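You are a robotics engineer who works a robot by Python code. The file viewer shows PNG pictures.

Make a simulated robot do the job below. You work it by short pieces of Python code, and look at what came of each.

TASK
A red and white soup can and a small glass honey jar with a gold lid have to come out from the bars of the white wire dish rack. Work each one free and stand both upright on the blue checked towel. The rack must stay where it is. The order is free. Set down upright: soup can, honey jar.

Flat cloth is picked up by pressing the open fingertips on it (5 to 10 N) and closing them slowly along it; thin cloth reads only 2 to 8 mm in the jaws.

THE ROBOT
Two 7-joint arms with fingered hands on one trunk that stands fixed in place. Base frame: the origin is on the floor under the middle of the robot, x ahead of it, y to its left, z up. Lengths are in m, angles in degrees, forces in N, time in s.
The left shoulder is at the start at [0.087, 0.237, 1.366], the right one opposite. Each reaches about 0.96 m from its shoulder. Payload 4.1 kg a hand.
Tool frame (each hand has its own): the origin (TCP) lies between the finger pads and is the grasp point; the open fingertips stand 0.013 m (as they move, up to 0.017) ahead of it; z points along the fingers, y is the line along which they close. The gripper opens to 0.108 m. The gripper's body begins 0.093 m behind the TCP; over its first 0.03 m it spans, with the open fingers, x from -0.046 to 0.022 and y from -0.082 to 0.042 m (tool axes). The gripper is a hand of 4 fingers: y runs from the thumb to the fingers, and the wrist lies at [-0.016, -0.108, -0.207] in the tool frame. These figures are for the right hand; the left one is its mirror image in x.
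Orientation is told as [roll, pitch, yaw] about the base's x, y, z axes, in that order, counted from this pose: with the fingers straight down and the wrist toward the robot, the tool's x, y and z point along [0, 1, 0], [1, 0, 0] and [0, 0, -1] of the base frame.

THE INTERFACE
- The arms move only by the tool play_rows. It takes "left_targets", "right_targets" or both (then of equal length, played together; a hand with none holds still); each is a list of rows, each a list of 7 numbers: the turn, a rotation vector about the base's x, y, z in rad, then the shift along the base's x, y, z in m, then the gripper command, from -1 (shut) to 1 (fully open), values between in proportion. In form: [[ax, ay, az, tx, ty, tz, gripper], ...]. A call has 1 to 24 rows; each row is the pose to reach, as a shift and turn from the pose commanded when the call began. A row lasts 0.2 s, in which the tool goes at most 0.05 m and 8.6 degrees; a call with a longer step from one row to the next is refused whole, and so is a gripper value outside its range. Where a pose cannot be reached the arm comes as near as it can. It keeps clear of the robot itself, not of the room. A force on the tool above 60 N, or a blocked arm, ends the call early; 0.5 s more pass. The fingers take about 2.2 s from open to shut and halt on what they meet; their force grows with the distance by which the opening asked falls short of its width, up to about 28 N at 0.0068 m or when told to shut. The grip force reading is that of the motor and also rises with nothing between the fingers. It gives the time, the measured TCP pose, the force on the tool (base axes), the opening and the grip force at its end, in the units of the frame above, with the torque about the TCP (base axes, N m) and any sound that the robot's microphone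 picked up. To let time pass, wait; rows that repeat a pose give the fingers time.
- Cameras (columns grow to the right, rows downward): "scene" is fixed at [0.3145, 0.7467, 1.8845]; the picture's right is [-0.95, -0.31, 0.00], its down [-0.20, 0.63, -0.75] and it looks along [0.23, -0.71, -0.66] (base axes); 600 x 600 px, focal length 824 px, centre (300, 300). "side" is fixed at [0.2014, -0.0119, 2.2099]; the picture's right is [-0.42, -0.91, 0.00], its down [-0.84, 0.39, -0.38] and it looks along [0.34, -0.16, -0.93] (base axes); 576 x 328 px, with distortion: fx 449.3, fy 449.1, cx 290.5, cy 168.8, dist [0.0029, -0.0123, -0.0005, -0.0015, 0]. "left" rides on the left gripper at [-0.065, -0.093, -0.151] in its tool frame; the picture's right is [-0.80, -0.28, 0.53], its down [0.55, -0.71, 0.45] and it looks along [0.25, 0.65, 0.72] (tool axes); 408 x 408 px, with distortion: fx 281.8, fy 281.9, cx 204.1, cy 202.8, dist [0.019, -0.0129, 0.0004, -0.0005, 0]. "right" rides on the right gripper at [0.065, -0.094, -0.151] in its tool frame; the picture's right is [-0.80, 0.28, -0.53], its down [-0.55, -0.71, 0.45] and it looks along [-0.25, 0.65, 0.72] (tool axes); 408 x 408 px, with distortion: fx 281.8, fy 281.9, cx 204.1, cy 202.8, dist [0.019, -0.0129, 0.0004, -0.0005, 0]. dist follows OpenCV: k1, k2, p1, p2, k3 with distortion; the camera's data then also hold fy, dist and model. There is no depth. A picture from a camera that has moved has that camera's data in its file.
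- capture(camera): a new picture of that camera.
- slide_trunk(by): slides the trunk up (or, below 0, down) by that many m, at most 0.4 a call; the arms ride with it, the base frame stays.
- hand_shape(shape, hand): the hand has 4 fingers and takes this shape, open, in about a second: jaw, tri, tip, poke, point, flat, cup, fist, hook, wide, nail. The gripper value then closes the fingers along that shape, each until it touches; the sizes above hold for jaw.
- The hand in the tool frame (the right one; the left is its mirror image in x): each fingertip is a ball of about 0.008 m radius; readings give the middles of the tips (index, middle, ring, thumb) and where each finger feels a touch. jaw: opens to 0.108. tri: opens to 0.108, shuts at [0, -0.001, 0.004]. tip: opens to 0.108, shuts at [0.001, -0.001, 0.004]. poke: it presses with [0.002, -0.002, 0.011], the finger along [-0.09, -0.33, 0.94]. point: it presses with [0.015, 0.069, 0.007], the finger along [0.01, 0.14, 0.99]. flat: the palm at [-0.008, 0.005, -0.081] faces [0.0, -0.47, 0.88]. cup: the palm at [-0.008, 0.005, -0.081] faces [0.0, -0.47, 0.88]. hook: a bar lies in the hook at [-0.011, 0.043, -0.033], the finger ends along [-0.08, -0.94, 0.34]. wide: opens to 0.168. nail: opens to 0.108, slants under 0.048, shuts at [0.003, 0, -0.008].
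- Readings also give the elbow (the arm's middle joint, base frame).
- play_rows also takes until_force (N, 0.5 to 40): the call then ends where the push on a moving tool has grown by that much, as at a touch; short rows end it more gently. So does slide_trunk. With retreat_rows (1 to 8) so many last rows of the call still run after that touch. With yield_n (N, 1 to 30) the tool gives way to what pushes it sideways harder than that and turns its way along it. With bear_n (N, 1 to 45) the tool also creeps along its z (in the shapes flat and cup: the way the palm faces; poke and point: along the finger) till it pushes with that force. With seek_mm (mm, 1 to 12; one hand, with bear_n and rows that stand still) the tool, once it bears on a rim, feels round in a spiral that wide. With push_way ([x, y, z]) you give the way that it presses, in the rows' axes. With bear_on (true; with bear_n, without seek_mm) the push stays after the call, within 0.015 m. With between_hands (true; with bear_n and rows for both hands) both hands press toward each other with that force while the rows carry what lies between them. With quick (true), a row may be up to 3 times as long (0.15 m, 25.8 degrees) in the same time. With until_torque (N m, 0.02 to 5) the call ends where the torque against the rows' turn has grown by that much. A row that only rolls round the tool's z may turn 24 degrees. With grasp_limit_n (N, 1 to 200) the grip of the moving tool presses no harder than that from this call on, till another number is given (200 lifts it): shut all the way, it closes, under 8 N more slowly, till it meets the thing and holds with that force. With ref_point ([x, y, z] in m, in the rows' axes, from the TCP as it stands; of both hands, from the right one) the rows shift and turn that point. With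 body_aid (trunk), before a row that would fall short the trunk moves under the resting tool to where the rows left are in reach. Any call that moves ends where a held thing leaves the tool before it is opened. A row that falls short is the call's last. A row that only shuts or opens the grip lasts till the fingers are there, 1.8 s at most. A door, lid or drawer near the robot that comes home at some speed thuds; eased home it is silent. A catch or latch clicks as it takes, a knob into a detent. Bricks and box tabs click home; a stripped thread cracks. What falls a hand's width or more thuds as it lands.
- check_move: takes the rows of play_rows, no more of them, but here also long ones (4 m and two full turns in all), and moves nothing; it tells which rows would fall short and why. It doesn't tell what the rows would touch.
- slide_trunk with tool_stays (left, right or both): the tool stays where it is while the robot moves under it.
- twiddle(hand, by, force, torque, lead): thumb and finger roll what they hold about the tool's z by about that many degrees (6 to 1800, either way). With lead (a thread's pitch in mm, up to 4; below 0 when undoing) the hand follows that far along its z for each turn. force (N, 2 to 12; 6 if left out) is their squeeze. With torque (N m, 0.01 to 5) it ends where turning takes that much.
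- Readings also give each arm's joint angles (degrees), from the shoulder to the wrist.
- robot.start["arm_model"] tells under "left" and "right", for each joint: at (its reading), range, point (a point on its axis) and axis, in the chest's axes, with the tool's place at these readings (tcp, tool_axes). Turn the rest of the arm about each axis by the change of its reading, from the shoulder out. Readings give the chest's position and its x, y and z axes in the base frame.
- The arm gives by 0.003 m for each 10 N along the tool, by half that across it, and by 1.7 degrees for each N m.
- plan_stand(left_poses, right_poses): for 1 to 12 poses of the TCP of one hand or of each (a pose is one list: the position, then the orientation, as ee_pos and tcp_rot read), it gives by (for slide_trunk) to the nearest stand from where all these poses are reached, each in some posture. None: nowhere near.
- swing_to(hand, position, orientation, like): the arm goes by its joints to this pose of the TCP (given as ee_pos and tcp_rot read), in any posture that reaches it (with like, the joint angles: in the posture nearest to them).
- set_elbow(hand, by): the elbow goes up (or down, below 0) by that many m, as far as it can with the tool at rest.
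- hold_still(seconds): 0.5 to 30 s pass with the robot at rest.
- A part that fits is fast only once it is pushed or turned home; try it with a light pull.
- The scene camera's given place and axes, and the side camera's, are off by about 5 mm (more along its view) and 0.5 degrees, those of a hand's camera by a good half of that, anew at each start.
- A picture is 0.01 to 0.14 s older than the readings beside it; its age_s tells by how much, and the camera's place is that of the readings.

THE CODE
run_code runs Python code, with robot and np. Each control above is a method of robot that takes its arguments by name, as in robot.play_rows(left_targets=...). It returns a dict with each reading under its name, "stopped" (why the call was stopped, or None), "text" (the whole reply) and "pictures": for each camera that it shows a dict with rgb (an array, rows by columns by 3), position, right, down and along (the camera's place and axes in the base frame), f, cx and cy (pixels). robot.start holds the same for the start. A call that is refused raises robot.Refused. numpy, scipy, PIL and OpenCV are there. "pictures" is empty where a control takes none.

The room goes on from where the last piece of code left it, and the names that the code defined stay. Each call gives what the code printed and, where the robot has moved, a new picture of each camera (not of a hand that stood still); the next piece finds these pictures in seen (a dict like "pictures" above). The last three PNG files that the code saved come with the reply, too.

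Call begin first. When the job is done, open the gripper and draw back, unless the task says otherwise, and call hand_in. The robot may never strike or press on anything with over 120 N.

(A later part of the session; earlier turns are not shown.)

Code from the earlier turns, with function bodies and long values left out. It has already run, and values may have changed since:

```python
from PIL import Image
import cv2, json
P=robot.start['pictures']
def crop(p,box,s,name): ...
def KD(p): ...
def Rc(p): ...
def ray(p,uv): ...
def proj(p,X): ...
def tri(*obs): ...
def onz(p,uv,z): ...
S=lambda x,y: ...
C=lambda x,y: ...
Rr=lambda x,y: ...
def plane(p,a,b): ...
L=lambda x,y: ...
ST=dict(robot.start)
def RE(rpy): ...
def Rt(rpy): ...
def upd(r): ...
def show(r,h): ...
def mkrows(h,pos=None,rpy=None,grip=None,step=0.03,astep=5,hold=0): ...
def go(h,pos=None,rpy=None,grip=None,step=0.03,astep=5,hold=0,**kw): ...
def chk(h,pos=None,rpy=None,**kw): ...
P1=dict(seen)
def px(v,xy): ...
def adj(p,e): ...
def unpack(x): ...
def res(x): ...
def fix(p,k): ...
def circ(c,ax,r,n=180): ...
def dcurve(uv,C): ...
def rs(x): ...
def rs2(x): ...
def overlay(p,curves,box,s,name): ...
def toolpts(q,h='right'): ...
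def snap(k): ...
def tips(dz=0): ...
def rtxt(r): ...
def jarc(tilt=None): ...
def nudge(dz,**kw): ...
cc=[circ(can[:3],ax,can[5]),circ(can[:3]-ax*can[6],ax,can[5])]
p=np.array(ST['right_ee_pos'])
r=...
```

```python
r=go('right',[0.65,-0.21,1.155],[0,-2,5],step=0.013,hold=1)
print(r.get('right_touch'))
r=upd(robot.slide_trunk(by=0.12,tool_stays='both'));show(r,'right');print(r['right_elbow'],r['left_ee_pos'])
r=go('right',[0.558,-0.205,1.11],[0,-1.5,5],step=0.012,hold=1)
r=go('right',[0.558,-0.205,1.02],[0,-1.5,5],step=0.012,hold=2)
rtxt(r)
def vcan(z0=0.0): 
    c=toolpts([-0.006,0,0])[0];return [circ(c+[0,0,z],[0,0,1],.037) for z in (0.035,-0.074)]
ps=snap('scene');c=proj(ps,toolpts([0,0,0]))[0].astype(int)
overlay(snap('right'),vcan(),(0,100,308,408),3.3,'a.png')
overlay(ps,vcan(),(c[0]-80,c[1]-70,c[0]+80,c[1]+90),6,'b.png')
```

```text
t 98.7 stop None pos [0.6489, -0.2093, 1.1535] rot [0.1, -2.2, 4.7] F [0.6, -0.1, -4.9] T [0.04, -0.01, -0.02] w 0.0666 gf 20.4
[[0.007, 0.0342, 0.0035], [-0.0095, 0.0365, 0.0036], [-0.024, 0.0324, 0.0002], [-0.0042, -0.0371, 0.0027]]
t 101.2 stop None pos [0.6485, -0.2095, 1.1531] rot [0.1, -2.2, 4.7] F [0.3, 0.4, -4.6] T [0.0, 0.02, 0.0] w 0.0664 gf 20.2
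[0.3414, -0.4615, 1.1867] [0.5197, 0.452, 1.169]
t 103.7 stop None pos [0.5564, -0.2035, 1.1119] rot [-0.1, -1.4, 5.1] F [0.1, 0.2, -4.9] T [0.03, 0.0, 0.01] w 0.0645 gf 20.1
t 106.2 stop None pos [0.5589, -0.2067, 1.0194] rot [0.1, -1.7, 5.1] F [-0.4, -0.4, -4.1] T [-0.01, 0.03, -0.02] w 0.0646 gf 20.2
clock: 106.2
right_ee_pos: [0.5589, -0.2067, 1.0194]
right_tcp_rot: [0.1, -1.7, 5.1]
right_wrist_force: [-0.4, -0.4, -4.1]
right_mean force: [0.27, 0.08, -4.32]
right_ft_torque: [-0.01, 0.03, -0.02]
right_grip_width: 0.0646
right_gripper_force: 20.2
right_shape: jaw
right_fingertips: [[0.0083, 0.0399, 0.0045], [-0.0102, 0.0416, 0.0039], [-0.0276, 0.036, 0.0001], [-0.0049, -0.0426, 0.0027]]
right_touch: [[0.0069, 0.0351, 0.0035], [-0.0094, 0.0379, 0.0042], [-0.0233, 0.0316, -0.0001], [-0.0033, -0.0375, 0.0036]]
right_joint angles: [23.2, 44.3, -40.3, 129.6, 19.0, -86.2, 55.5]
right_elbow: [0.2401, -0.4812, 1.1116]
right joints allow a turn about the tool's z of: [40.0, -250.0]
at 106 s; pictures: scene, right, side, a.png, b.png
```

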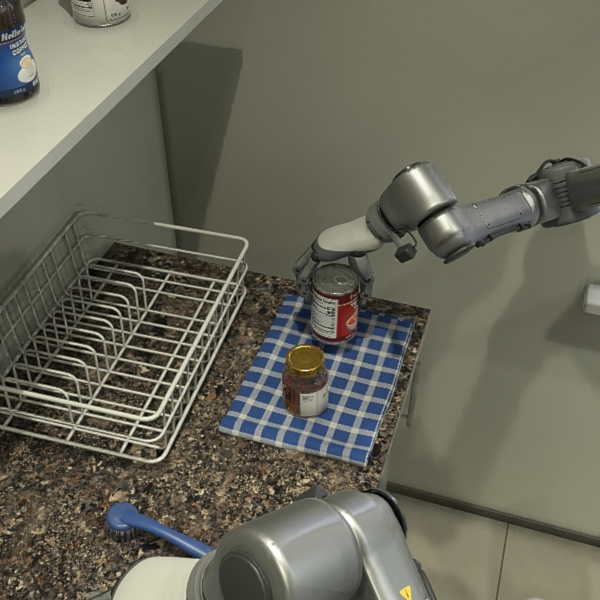

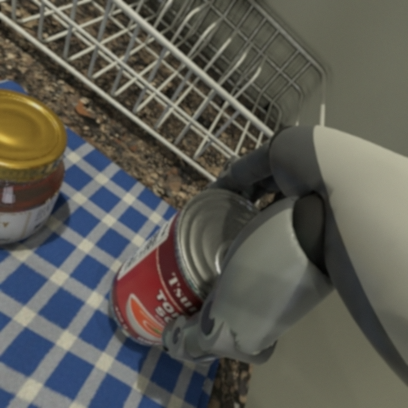

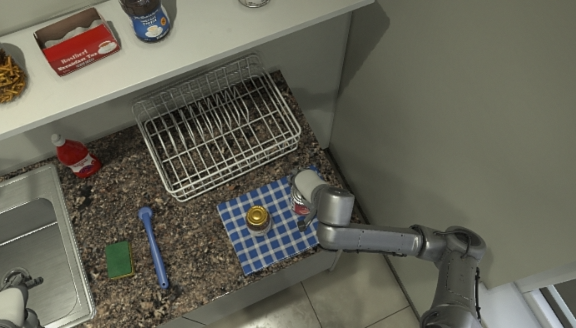

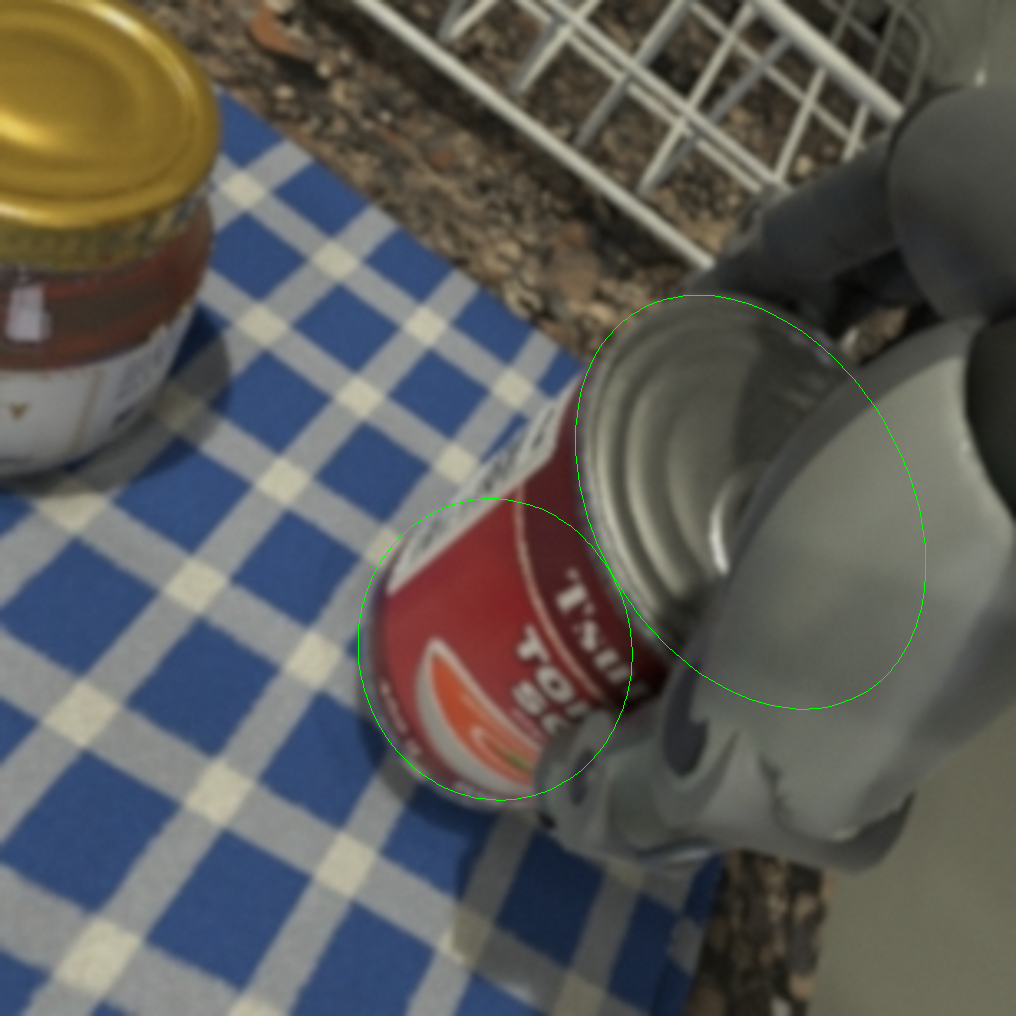

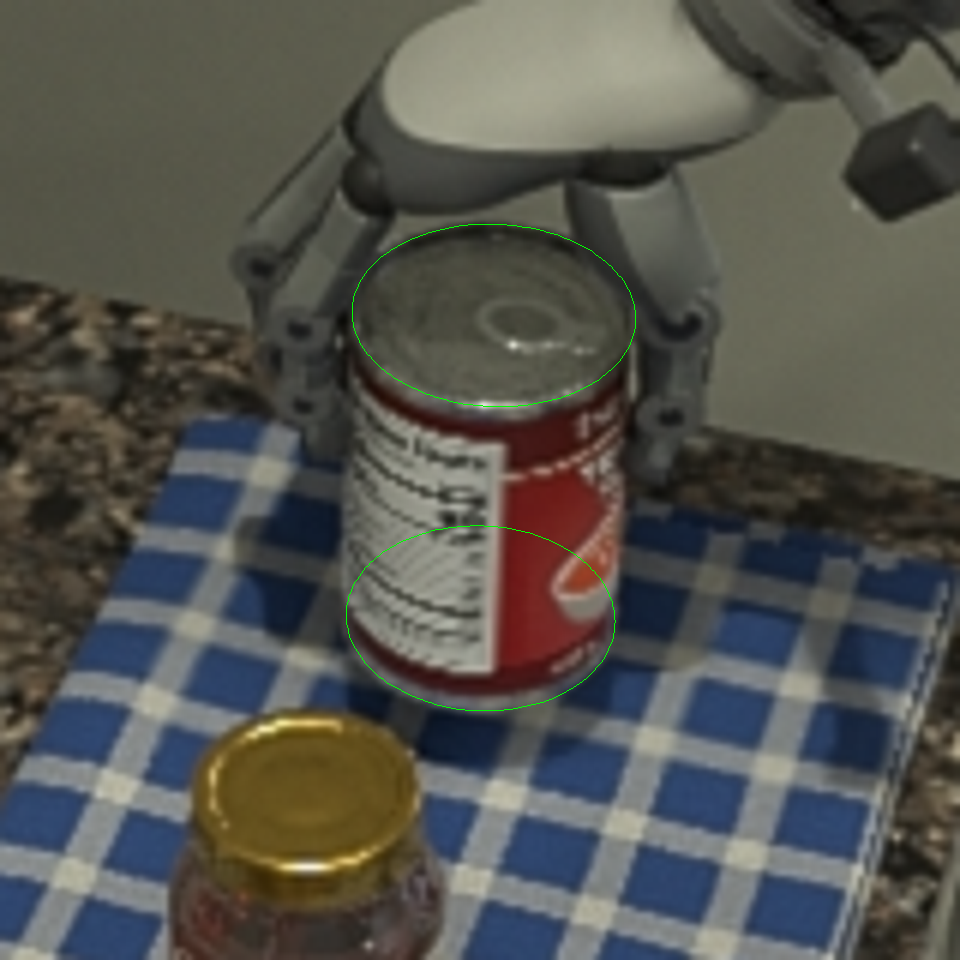

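```python
r=go('right',[0.558,-0.205,0.978],[0,-1.5,5],step=0.0025,until_force=3.5)
r=upd(robot.hold_still(seconds=0.6));print(r['right_mean force'],r['right_ee_pos'])
if r['right_mean force'][2]<-0.3:
    for i in range(5):
        r=nudge(-0.001)
        if r['right_mean force'][2]>-0.3: break
ps=snap('scene');c=proj(ps,toolpts([0,0,0]))[0].astype(int)
overlay(ps,vcan(),(c[0]-80,c[1]-70,c[0]+80,c[1]+90),6,'b.png')
```

```text
t 109.8 stop stopped in row 16 (right hand): the force on the tool changed by as much as was asked; the commanded pose now lies on the row's line, as far along as the tool got pos [0.5594, -0.2048, 0.9873] rot [0.0, -1.6, 4.7] F [0.9, -1.2, -1.7] T [0.02, 0.05, 0.0] w 0.0656 gf 19.7
[0.03, -0.21, -2.91] [0.5593, -0.2047, 0.9873]
[0.558, -0.2051, 0.9871] [-0.1, -1.6, 4.7] [0.71, -0.65, -1.54] [0.03, -0.02, 0.02] 0.0646
[0.5587, -0.2051, 0.9877] [-0.1, -1.6, 4.7] [-0.27, -0.54, 0.53] [0.0, 0.04, 0.0] 0.066
at 113 s; pictures: scene, right, side, b.png
```

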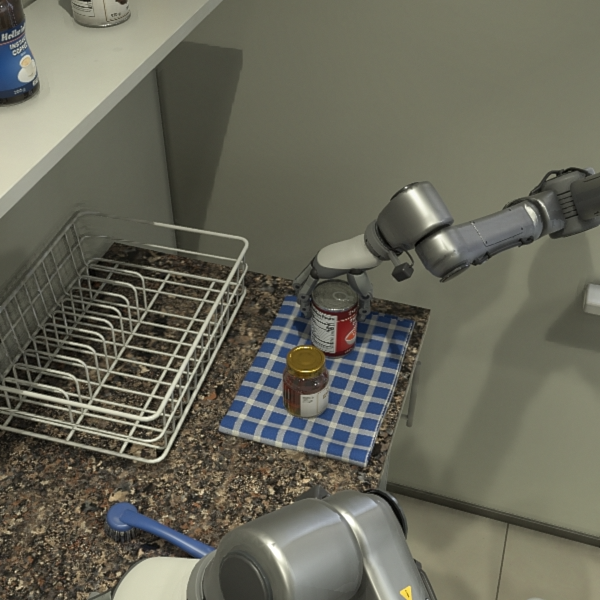

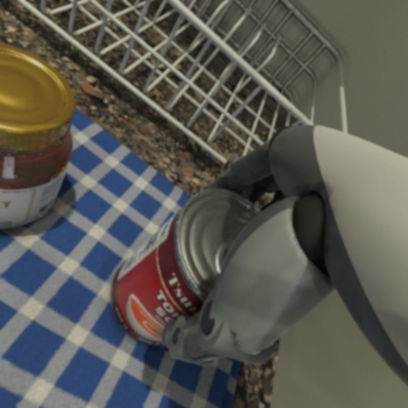

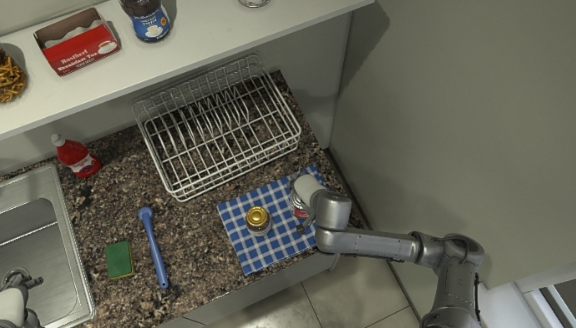

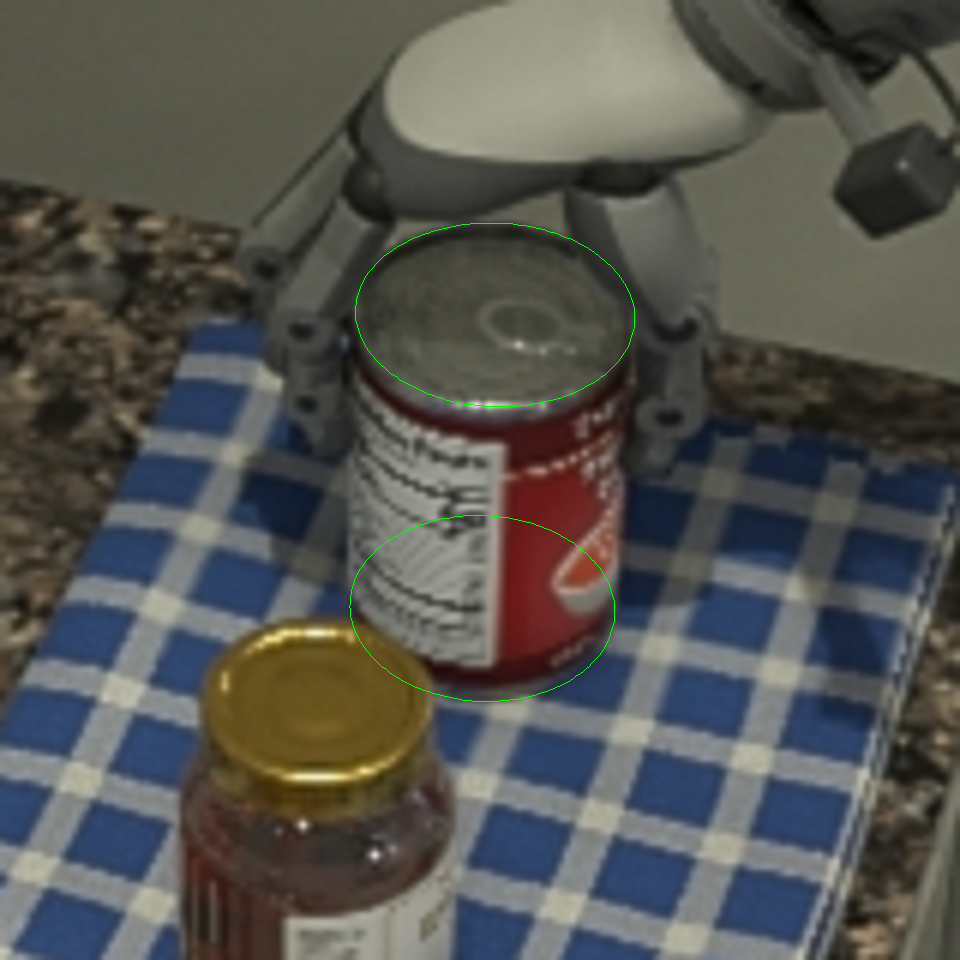

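```python
r=go('right',grip=0.75,hold=1)
print(r.get('right_touch'))
p=np.array(ST['right_ee_pos'])
if r['right_grip_width']>0.088:
    r=go('right',[p[0],p[1],1.055],step=0.008,until_force=3)
    if r['stopped'] is None:
        r=go('right',[p[0],p[1],1.16],step=0.02,grip=1.0)
        r=go('right',[0.555,-0.37,1.18],[0,0,0],step=0.025,hold=1)
r=upd(robot.hold_still(seconds=2));print(r['text'][-300:])
F={k:robot.capture(camera=k)['pictures'][k] for k in('scene','side','right')}
crop(F['scene'],(200,260,440,480),4.2,'a.png')
a=np.hstack([P1['scene']['rgb'][190:480,0:270],F['scene']['rgb'][190:480,0:270]]);Image.fromarray(a).resize((1350,725),Image.BICUBIC).save('b.png')
a=np.hstack([P['side']['rgb'][40:290,120:370],F['side']['rgb'][40:290,120:370]]);Image.fromarray(a).resize((1500,750),Image.BICUBIC).save('c.png')
g=lambda x:cv2.cvtColor(x,cv2.COLOR_RGB2GRAY).astype(np.float32)
print('rack shift px',cv2.phaseCorrelate(g(P1['scene']['rgb'][380:470,20:190]),g(F['scene']['rgb'][380:470,20:190])))
```

```text
t 115.8 stop None pos [0.5599, -0.2055, 0.9893] rot [-0.1, -1.6, 4.7] F [-0.2, -1.3, 0.0] T [-0.01, 0.0, 0.02] w 0.0957 gf 0.0
None
t 119.2 stop None pos [0.5583, -0.205, 1.0504] rot [-0.1, -1.6, 4.7] F [0.1, 1.0, 0.2] T [0.01, 0.0, 0.0] w 0.0957 gf 0.2
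t 120.9 stop None pos [0.5617, -0.2038, 1.1605] rot [-0.1, -1.6, 4.7] F [0.2, -0.4, 0.4] T [-0.01, -0.02, -0.03] w 0.1048 gf 0.0
t 123.4 stop stopped in row 7 (right hand): the arm was blocked; the commanded pose is now the measured one pos [0.5566, -0.3328, 1.1763] rot [-0.1, -0.4, 1.9] F [0.0, 0.1, -0.6] T [0.02, 0.0, -0.03] w 0.1048 gf 0.1
10.3, 135.4, 48.0, -98.9, 47.0]
right_elbow: [0.2385, -0.5392, 1.1838]
trunk travel left (down, up): [-0.865, 0.075]
chest position: [0.0032, 0.0004, 1.3597]
chest axes: [[1.0, 0.0, -0.0028], [0.0, 1.0, -0.0004], [0.0028, 0.0004, 1.0]]
hardest press of base, trunk or arm so far: 33 N
stops so far: 1
rack shift px ((0.0011528721799436425, 0.0011261198321932397), 0.998881501680539)
at 125 s; hardest press of base, trunk or arm so far: 33 N; pictures: scene, right, side, a.png, b.png, c.png
```

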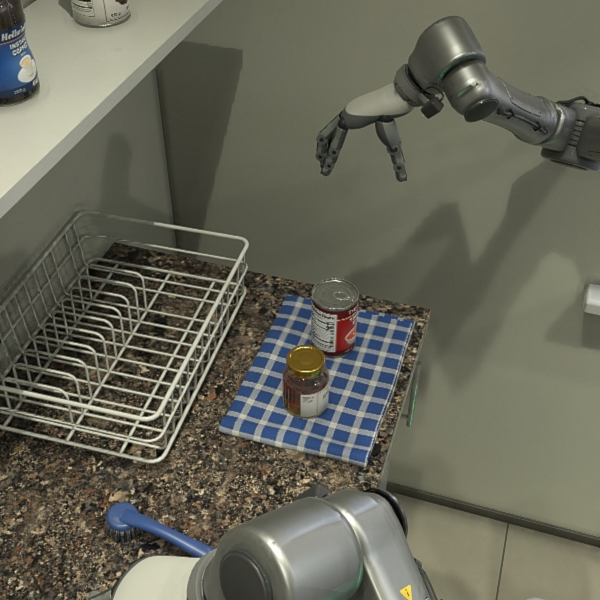

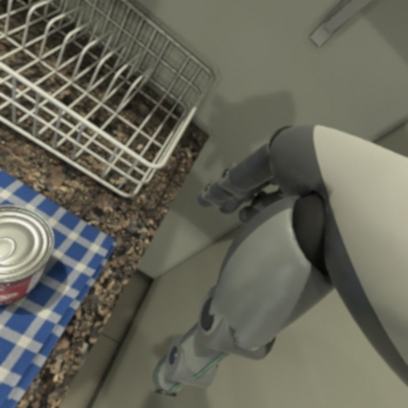

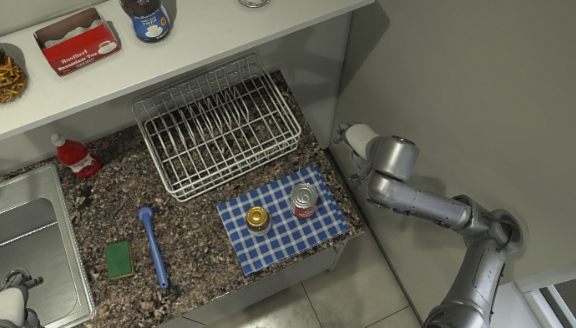

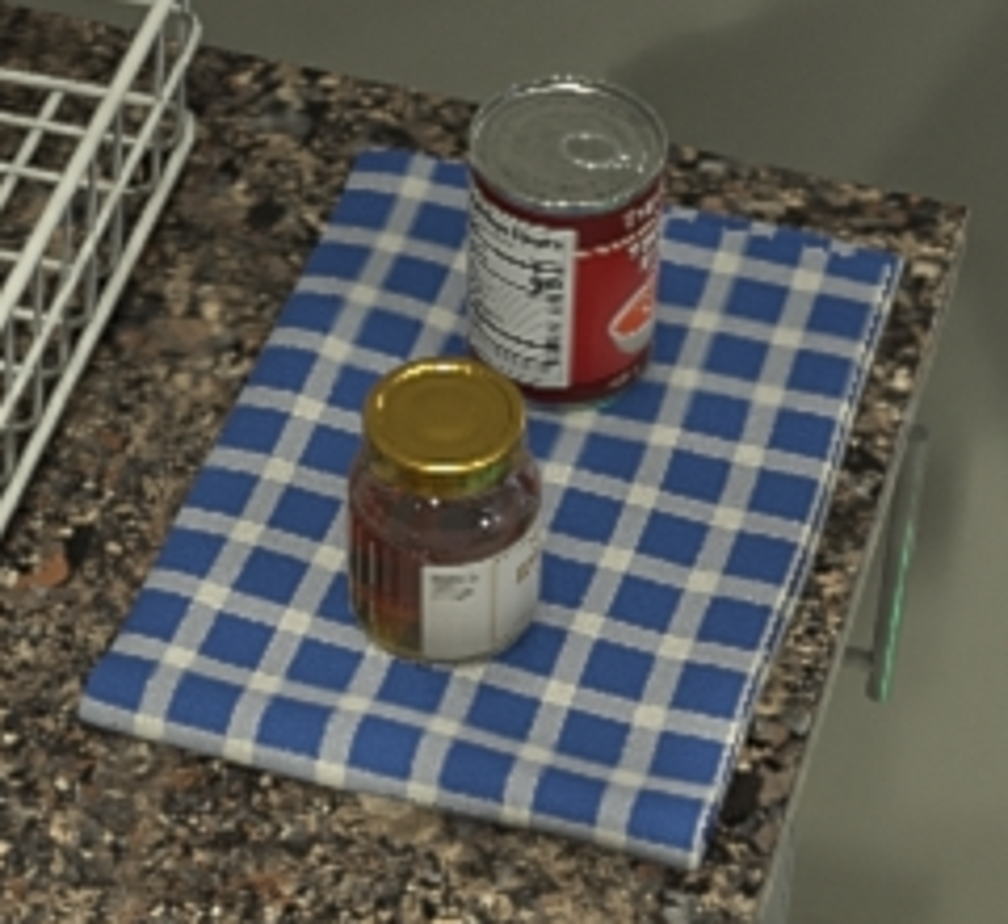

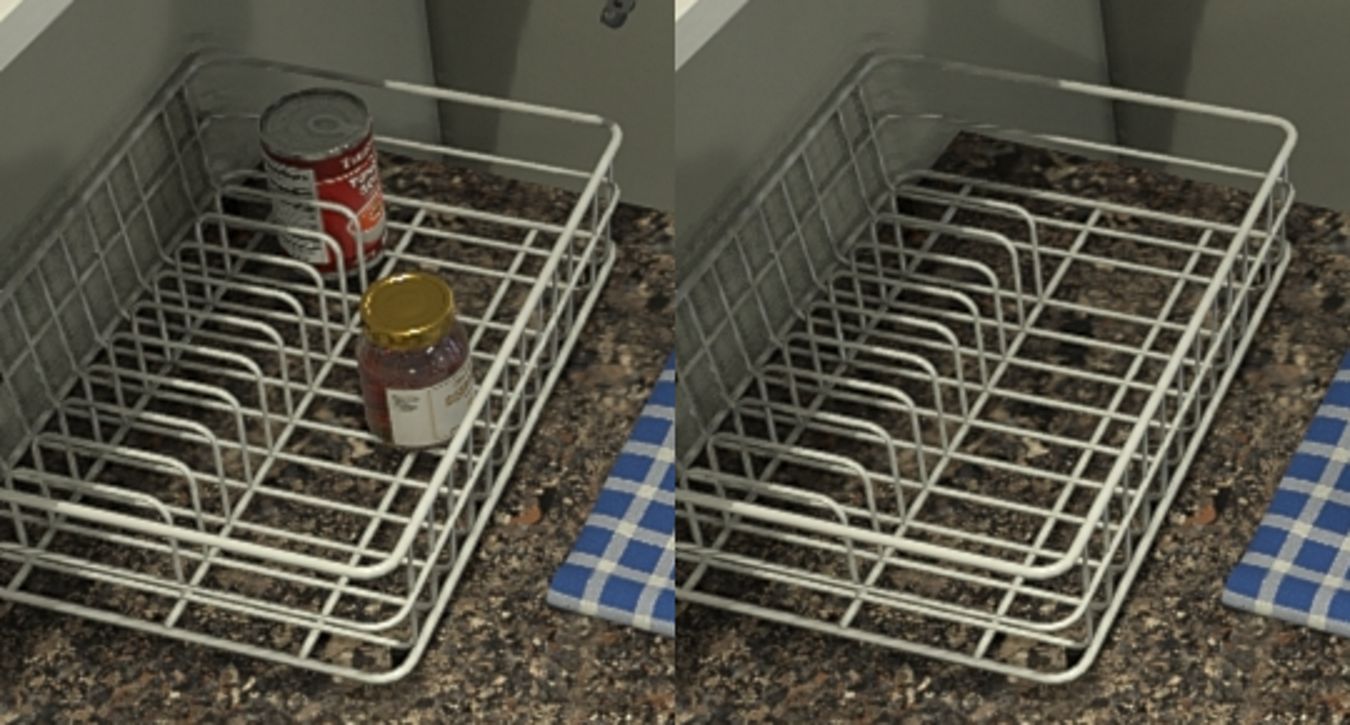

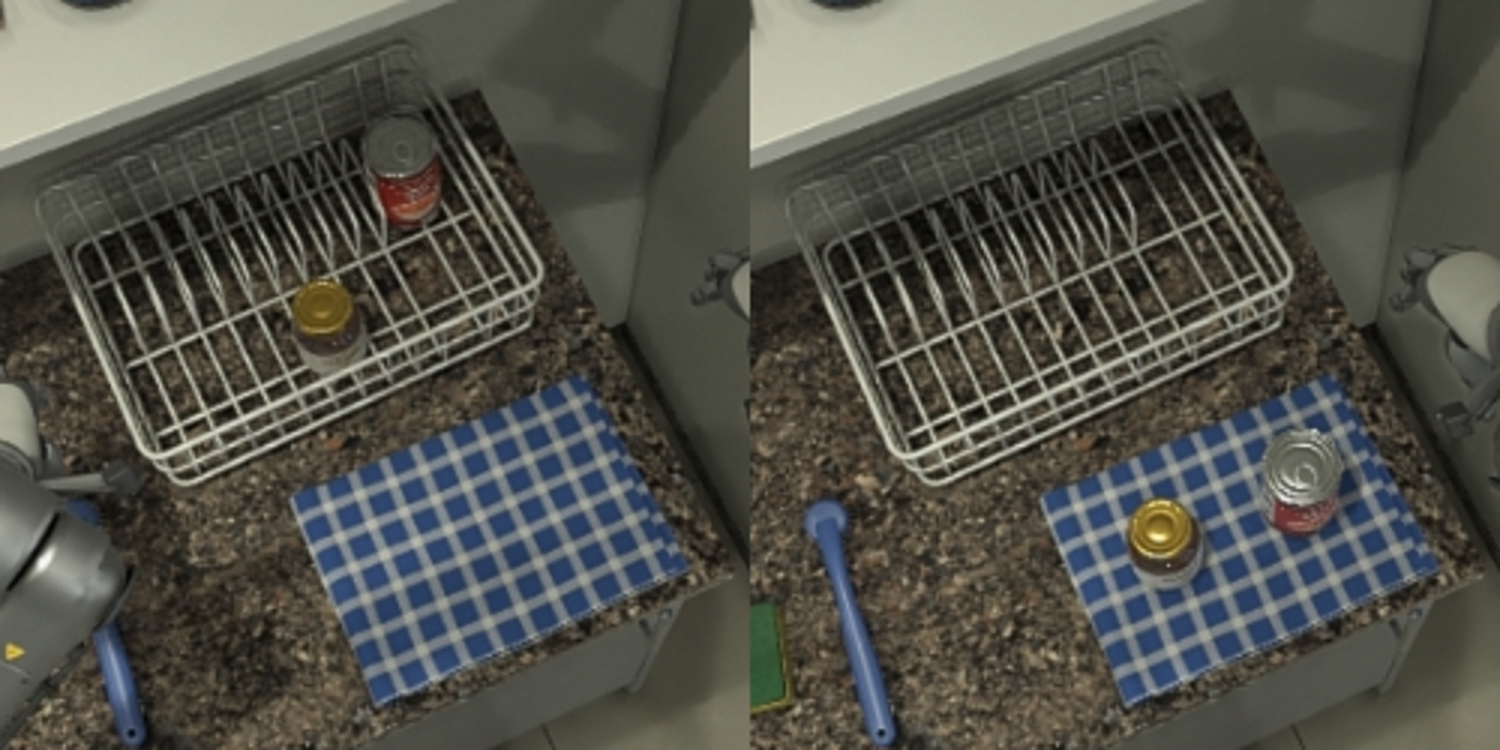

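```python
r=go('right',[0.60,-0.25,1.18],[0,0,0],step=0.012,hold=1)
r=upd(robot.hold_still(seconds=1.5));print(r['text'])
print('side wall at floor', onz(fix(P['side'],'side'),(328,148),0))
F={k:robot.capture(camera=k)['pictures'][k] for k in('scene','side')}
a=np.hstack([P['side']['rgb'][150:328,400:576],F['side']['rgb'][150:328,400:576]]);Image.fromarray(a).resize((1408,712),Image.BICUBIC).save('c.png')
```

```text
t 127.7 stop None pos [0.6002, -0.2488, 1.1804] rot [0.2, 0.0, 0.0] F [0.4, -0.4, -0.1] T [-0.01, -0.03, 0.05] w 0.1048 gf 0.0
clock: 129.2
left_ee_pos: [0.5183, 0.4512, 1.1708]
left_tcp_rot: [0.0, 0.0, -0.1]
left_wrist_force: [-0.4, -0.3, -0.4]
left_mean force: [0.04, 0.03, -0.02]
left_ft_torque: [-0.02, -0.03, 0.0]
left_grip_width: 0.1078
left_gripper_force: 0.0
left_shape: jaw
left_fingertips: [[-0.0096, 0.0607, 0.0039], [0.0099, 0.0618, 0.004], [0.0278, 0.0622, 0.0004], [0.0068, -0.0614, 0.0022]]
left_joint angles: [6.5, 66.8, 7.9, 132.3, 57.7, -86.8, 37.1]
left_elbow: [0.1287, 0.591, 1.2154]
right_ee_pos: [0.6005, -0.2488, 1.1802]
right_tcp_rot: [0.2, 0.0, 0.0]
right_wrist_force: [-0.2, -0.3, -0.3]
right_mean force: [0.02, -0.02, 0.04]
right_ft_torque: [0.02, -0.03, -0.02]
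right_grip_width: 0.1048
right_gripper_force: 0.1
right_shape: jaw
right_fingertips: [[0.0093, 0.0562, 0.0046], [-0.0097, 0.062, 0.0037], [-0.0262, 0.062, -0.0002], [-0.0066, -0.0604, 0.0019]]
right_joint angles: [40.1, 49.7, -26.3, 130.1, 42.7, -102.7, 56.8]
right_elbow: [0.3202, -0.4948, 1.1982]
trunk travel left (down, up): [-0.865, 0.075]
chest position: [0.0036, 0.0008, 1.3599]
chest axes: [[1.0, 0.0, -0.0032], [0.0, 1.0, -0.0007], [0.0032, 0.0007, 1.0]]
hardest press of base, trunk or arm so far: 33 N
stops so far: 1
side wall at floor [ 1.055  -0.6194  0.    ]
at 129 s; hardest press of base, trunk or arm so far: 33 N; pictures: scene, right, side, c.png
```

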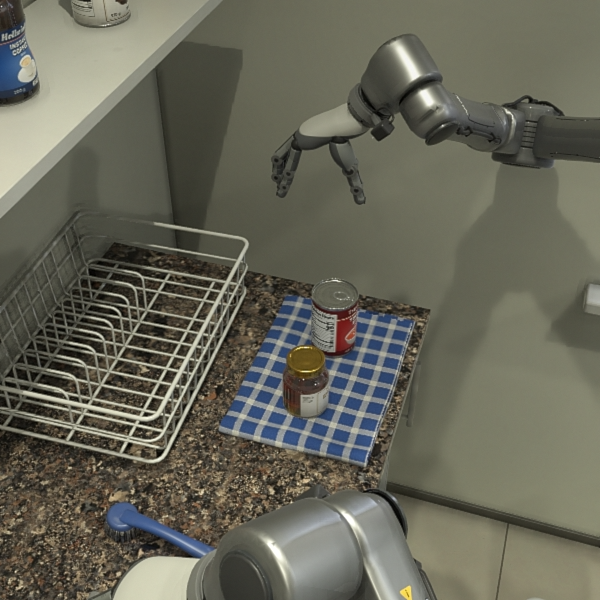

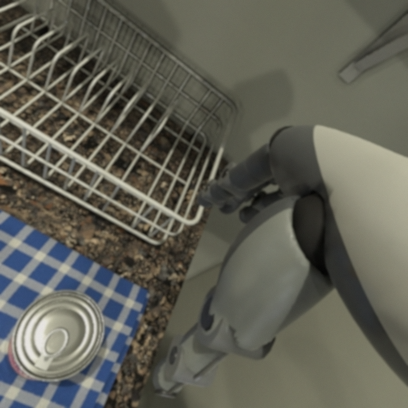

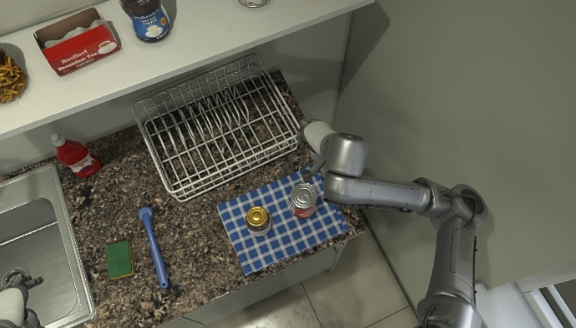

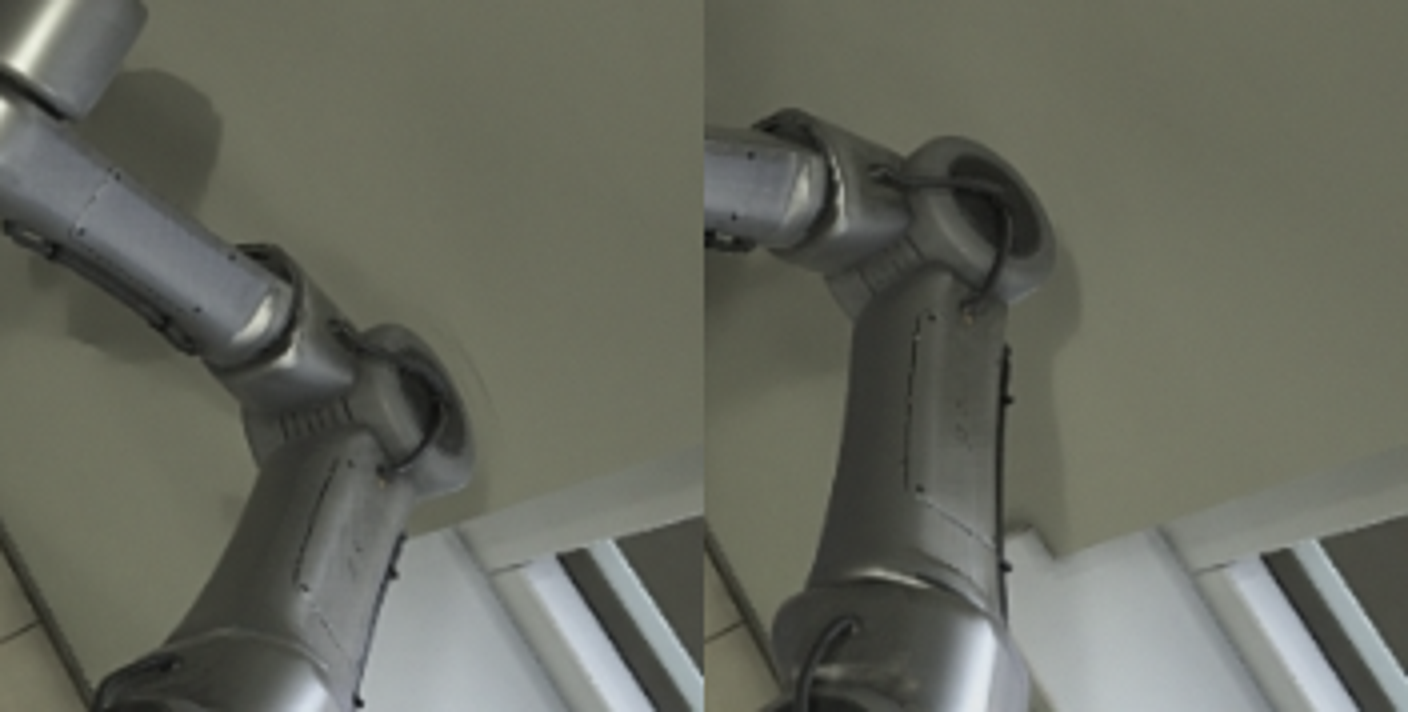

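Request:
hand_in()

```text
Handed in.
```

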